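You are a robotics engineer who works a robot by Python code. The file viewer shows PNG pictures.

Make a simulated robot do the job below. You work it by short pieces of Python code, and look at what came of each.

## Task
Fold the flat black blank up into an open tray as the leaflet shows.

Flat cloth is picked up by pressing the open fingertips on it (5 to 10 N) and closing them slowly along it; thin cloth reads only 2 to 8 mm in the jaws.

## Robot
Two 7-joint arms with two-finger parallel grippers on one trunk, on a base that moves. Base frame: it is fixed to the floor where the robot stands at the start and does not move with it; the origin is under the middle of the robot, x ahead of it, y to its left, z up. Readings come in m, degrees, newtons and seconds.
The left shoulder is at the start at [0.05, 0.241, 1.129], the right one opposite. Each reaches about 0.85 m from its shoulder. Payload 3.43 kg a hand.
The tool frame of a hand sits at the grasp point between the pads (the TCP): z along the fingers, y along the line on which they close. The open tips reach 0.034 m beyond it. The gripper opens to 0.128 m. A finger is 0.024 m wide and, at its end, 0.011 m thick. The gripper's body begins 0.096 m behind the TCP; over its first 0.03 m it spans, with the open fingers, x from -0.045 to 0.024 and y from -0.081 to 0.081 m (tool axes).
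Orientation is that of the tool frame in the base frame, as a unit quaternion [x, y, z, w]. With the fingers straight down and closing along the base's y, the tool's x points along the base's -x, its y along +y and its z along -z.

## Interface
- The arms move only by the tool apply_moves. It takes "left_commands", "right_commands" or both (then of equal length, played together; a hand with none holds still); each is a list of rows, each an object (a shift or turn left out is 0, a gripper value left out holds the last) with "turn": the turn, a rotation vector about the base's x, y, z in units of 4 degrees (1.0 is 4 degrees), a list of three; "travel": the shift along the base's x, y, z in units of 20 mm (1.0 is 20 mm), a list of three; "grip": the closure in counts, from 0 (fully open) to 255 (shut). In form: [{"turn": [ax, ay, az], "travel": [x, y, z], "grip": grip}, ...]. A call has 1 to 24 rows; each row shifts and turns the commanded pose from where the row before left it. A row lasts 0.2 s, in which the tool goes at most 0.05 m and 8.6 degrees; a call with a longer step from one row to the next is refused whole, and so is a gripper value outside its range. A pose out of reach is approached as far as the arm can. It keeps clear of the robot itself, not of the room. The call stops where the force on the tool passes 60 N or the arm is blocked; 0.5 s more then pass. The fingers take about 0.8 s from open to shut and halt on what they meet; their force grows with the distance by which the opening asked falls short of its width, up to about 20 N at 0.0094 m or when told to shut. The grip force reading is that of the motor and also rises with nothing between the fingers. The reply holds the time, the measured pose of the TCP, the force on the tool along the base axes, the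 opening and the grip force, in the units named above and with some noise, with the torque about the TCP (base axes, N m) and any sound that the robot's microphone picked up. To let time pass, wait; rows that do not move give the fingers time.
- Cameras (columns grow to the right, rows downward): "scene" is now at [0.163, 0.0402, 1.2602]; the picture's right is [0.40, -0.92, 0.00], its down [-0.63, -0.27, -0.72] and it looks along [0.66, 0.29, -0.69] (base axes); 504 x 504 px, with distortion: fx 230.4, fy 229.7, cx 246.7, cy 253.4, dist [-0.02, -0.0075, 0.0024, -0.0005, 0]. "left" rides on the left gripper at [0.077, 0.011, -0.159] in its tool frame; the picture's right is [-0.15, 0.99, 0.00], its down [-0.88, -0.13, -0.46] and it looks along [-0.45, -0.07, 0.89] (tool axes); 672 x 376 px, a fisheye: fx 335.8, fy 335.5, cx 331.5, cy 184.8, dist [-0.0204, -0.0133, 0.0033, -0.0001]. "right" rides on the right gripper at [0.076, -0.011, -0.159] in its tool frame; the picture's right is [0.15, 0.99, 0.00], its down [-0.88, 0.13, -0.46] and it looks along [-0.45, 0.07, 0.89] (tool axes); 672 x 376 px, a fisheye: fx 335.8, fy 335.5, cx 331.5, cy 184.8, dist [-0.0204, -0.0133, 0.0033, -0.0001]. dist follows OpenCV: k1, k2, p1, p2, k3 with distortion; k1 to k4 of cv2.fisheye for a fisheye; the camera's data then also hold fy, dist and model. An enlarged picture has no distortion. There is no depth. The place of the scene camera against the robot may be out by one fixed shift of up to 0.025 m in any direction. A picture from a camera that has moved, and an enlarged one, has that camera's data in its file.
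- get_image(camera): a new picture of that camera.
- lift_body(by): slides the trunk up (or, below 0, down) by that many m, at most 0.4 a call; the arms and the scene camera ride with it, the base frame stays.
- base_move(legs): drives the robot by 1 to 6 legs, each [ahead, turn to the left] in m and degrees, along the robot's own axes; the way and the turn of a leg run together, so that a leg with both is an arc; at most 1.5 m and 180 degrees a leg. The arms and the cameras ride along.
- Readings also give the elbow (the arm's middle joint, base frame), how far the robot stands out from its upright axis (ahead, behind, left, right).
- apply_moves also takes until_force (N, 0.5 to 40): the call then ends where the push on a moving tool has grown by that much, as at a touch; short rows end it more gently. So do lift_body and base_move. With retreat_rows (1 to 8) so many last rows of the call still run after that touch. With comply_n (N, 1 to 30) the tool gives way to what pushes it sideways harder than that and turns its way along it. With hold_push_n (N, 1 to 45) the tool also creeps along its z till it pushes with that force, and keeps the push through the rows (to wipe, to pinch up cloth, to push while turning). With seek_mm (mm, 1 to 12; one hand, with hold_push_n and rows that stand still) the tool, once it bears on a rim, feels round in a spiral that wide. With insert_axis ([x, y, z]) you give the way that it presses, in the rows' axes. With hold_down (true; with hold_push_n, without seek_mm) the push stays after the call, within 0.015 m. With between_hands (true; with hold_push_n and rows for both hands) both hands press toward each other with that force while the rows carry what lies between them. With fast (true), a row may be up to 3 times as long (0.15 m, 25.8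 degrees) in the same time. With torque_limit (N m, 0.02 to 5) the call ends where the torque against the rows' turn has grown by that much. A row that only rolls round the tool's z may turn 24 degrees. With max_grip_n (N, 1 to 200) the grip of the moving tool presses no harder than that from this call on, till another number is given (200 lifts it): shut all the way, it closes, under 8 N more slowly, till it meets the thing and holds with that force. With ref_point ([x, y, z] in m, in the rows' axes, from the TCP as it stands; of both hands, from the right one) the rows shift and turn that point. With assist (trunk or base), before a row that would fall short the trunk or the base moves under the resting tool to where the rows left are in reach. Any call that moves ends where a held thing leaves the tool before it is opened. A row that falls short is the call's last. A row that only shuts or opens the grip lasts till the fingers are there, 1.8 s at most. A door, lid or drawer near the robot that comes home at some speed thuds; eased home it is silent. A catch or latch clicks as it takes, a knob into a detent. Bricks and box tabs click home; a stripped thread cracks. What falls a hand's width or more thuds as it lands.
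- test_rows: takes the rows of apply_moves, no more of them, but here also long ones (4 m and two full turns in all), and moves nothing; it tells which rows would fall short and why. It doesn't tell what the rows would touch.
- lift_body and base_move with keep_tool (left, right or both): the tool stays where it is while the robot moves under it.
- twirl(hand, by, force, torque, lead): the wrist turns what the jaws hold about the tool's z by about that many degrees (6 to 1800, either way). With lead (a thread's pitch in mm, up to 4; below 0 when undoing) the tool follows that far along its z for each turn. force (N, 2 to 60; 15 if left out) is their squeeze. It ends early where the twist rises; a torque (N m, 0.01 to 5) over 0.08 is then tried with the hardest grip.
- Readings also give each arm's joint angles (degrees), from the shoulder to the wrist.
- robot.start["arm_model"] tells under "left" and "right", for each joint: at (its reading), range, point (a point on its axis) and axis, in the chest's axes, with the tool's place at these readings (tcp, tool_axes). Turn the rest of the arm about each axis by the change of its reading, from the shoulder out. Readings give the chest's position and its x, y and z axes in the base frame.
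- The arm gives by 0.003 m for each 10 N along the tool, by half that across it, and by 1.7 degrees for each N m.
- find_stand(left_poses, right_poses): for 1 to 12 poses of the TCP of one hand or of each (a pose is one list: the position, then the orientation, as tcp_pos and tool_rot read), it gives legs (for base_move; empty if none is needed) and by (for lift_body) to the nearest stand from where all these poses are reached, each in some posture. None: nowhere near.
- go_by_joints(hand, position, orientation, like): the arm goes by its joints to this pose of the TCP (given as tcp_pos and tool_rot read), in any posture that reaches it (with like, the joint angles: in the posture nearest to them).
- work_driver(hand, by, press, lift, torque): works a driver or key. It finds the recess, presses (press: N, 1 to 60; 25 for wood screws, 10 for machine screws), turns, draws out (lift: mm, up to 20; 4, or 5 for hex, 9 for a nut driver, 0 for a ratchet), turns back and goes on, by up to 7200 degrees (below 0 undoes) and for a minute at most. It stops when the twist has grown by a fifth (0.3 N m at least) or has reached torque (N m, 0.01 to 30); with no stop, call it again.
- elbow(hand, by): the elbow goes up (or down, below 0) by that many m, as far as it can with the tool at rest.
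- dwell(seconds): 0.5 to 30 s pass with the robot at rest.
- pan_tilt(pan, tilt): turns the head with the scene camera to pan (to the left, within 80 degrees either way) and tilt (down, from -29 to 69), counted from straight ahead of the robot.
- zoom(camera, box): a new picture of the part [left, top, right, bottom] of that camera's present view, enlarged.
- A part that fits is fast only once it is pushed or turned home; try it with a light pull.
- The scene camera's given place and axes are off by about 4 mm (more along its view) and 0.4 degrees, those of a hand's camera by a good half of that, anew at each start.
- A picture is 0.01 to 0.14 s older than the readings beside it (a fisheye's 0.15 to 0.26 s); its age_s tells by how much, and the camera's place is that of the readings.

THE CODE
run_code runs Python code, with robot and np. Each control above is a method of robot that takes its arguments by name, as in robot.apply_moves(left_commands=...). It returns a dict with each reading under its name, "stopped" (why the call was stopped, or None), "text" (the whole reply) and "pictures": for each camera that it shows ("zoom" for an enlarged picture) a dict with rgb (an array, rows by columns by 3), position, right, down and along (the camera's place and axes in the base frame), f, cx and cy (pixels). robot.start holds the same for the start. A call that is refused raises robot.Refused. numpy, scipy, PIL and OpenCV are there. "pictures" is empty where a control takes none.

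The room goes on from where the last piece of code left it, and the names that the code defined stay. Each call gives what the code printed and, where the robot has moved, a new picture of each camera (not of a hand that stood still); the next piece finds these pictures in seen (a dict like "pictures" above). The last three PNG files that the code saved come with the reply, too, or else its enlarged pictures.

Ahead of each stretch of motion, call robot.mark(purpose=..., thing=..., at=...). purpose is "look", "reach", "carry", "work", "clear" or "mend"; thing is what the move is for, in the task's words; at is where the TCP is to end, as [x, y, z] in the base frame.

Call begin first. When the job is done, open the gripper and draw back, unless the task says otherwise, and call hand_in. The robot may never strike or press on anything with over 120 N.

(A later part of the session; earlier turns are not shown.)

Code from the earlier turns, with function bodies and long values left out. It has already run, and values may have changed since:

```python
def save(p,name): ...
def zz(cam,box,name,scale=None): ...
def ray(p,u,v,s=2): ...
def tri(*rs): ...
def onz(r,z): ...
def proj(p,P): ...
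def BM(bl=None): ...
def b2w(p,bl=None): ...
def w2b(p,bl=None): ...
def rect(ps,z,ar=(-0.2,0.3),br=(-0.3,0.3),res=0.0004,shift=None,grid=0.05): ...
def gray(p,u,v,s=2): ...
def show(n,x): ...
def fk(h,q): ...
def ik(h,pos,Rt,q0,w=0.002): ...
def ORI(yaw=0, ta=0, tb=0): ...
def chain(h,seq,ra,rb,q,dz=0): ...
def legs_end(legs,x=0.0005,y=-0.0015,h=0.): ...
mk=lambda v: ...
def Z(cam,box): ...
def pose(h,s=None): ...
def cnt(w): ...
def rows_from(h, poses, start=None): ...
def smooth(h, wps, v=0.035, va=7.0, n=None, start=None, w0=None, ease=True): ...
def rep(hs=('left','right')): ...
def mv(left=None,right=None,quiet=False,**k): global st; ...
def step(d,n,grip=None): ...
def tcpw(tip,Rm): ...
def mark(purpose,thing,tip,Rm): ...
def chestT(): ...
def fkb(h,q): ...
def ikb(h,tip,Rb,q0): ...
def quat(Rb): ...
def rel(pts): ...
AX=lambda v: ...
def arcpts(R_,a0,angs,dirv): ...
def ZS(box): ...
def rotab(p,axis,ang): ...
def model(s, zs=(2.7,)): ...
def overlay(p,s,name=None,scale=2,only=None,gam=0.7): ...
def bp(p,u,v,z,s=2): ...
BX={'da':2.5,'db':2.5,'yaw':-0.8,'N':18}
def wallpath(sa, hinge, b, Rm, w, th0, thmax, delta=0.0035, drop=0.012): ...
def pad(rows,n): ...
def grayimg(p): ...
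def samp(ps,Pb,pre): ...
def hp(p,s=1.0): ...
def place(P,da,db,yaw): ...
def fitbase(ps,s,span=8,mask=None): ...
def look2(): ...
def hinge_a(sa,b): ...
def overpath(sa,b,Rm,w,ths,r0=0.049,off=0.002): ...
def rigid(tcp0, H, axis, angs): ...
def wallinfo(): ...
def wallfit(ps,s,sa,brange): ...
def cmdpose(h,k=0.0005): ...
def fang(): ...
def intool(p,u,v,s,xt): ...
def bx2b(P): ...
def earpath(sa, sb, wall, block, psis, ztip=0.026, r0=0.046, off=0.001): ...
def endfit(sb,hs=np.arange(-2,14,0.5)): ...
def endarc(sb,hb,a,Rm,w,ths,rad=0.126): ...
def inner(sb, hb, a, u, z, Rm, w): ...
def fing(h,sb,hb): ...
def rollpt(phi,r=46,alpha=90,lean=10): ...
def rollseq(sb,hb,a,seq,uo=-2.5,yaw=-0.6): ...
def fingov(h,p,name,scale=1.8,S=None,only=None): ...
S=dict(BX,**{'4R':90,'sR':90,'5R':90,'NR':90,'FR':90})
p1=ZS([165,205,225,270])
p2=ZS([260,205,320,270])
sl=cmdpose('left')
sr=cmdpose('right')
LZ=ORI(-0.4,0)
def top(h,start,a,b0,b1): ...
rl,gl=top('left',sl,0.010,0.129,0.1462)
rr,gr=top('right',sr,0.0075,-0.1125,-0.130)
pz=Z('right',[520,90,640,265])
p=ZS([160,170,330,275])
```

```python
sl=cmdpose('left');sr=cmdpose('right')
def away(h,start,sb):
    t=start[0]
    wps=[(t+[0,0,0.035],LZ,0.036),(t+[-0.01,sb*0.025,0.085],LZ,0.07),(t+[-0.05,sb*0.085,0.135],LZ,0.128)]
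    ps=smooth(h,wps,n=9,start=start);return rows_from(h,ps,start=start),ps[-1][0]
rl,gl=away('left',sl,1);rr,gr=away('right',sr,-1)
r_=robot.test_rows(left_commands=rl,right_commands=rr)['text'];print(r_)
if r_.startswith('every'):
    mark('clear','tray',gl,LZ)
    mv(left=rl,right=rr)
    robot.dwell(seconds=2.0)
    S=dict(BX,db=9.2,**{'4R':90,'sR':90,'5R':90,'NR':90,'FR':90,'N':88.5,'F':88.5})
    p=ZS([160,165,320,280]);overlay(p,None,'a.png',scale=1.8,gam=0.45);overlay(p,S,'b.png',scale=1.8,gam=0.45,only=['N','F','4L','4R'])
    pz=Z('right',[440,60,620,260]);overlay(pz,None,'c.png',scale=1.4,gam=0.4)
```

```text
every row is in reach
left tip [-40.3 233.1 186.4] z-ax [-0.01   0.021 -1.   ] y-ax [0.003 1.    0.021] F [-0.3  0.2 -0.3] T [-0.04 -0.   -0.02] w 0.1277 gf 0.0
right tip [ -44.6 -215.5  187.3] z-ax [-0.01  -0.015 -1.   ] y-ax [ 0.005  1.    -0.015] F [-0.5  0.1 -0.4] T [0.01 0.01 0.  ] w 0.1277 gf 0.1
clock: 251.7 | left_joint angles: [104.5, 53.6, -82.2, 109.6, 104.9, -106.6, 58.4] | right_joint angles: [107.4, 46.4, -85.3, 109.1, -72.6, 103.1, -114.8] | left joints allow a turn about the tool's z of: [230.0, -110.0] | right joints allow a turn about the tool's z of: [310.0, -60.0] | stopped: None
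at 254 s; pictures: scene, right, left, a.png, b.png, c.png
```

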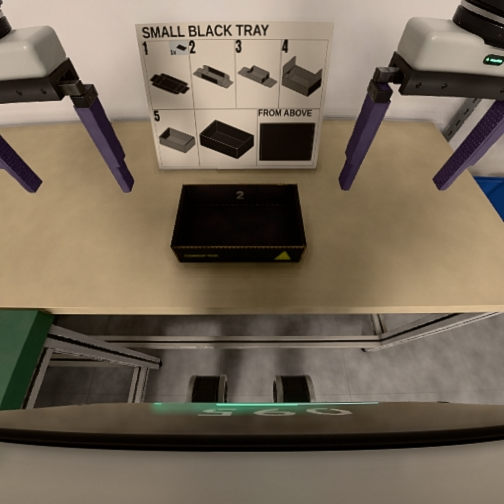

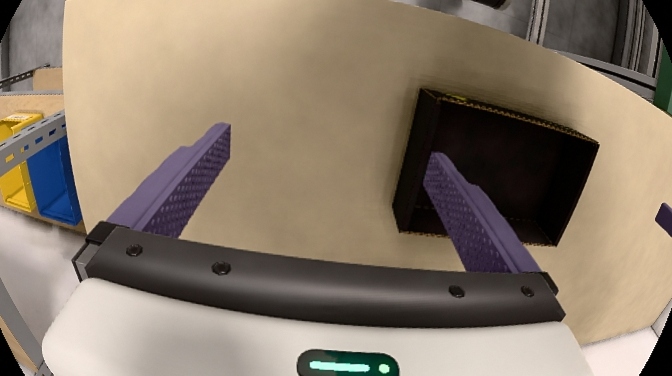

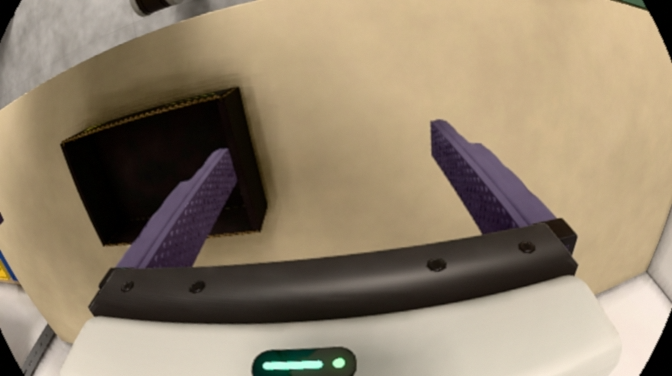

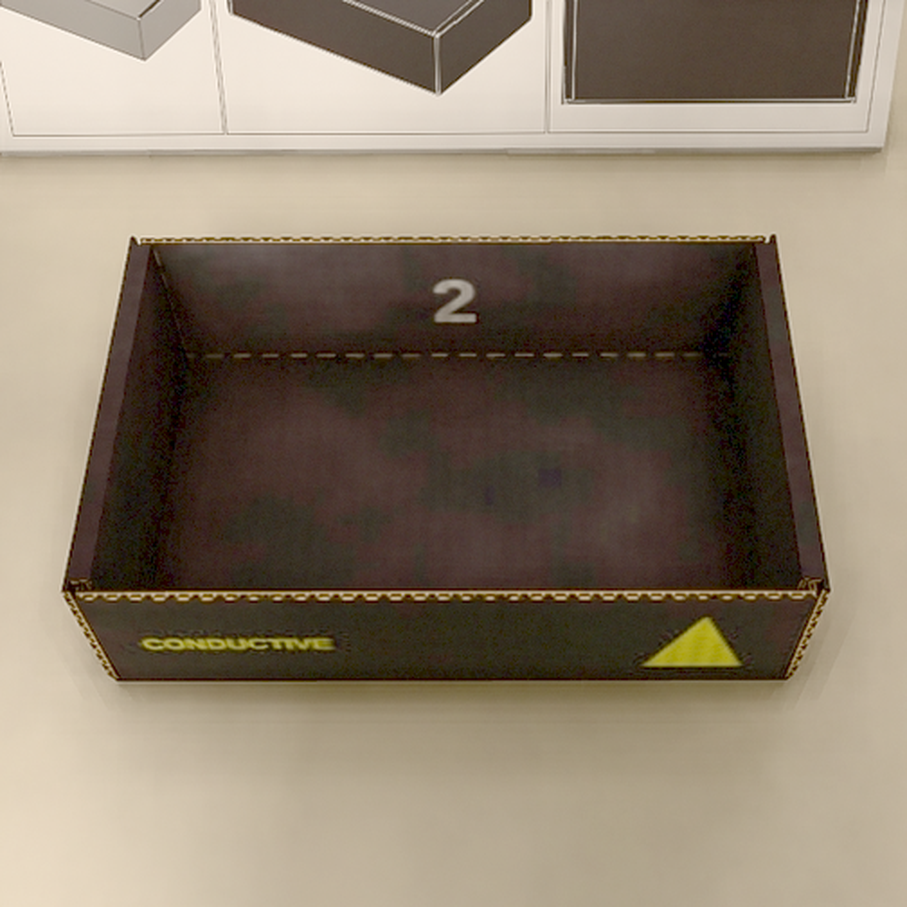

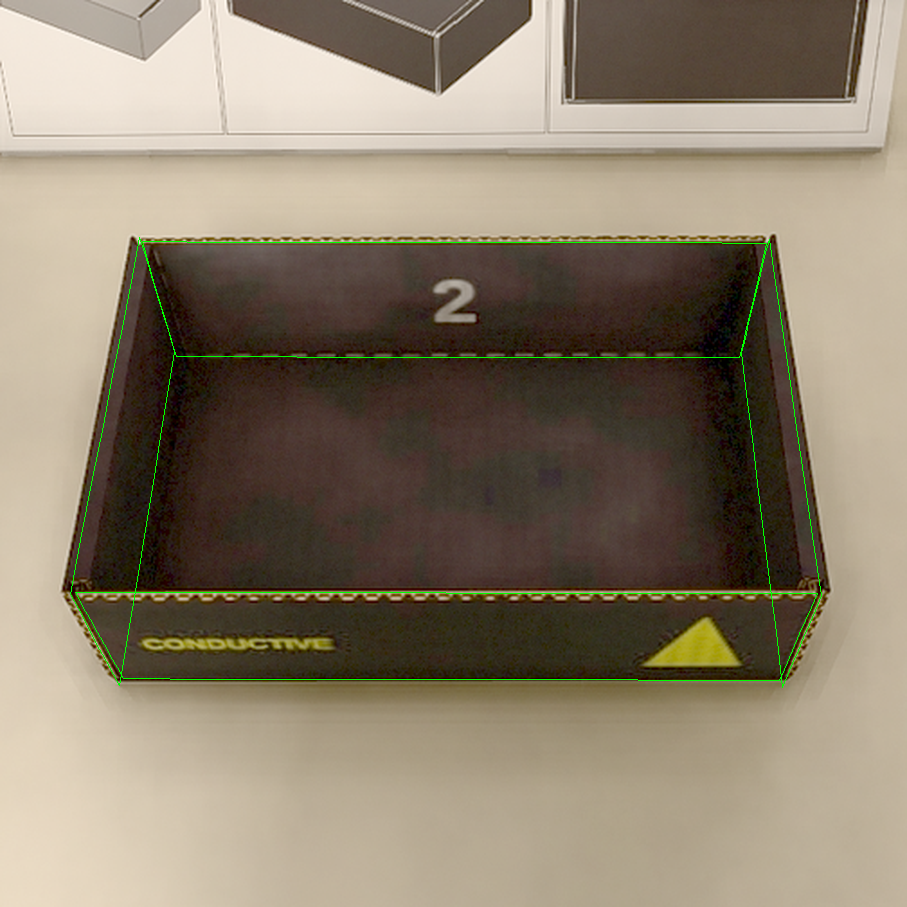

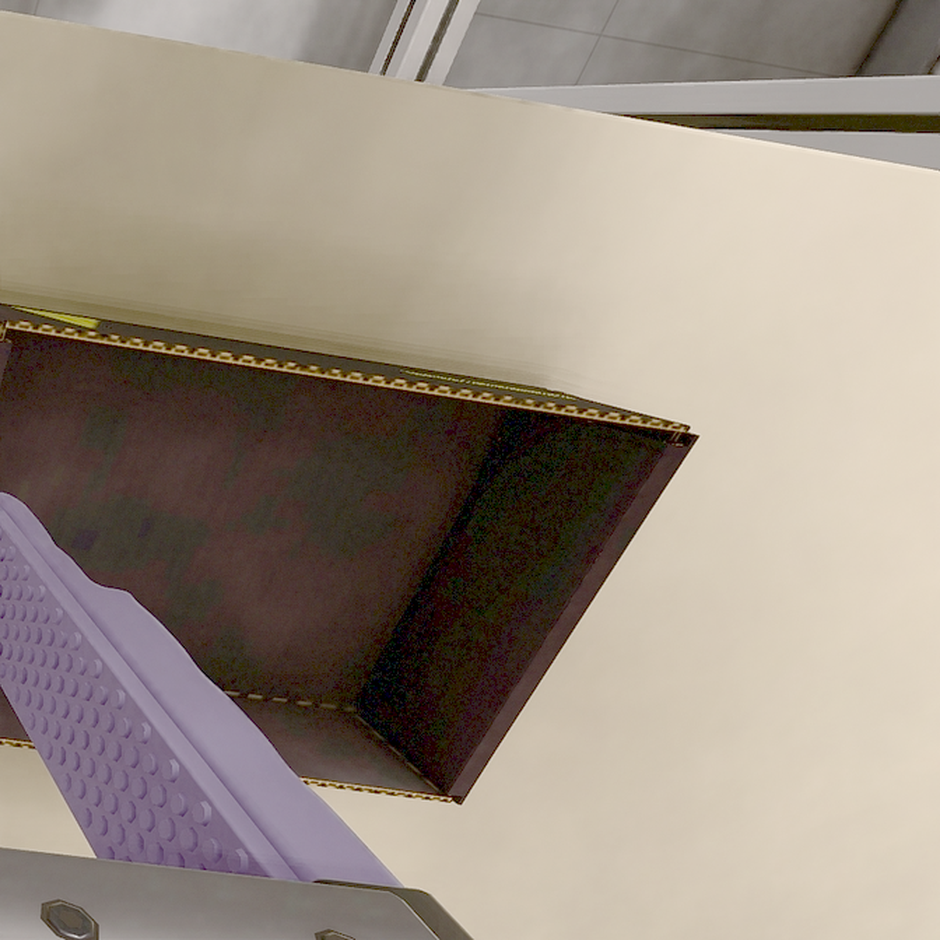

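Request:
hand_in()

```text
Handed in.
```

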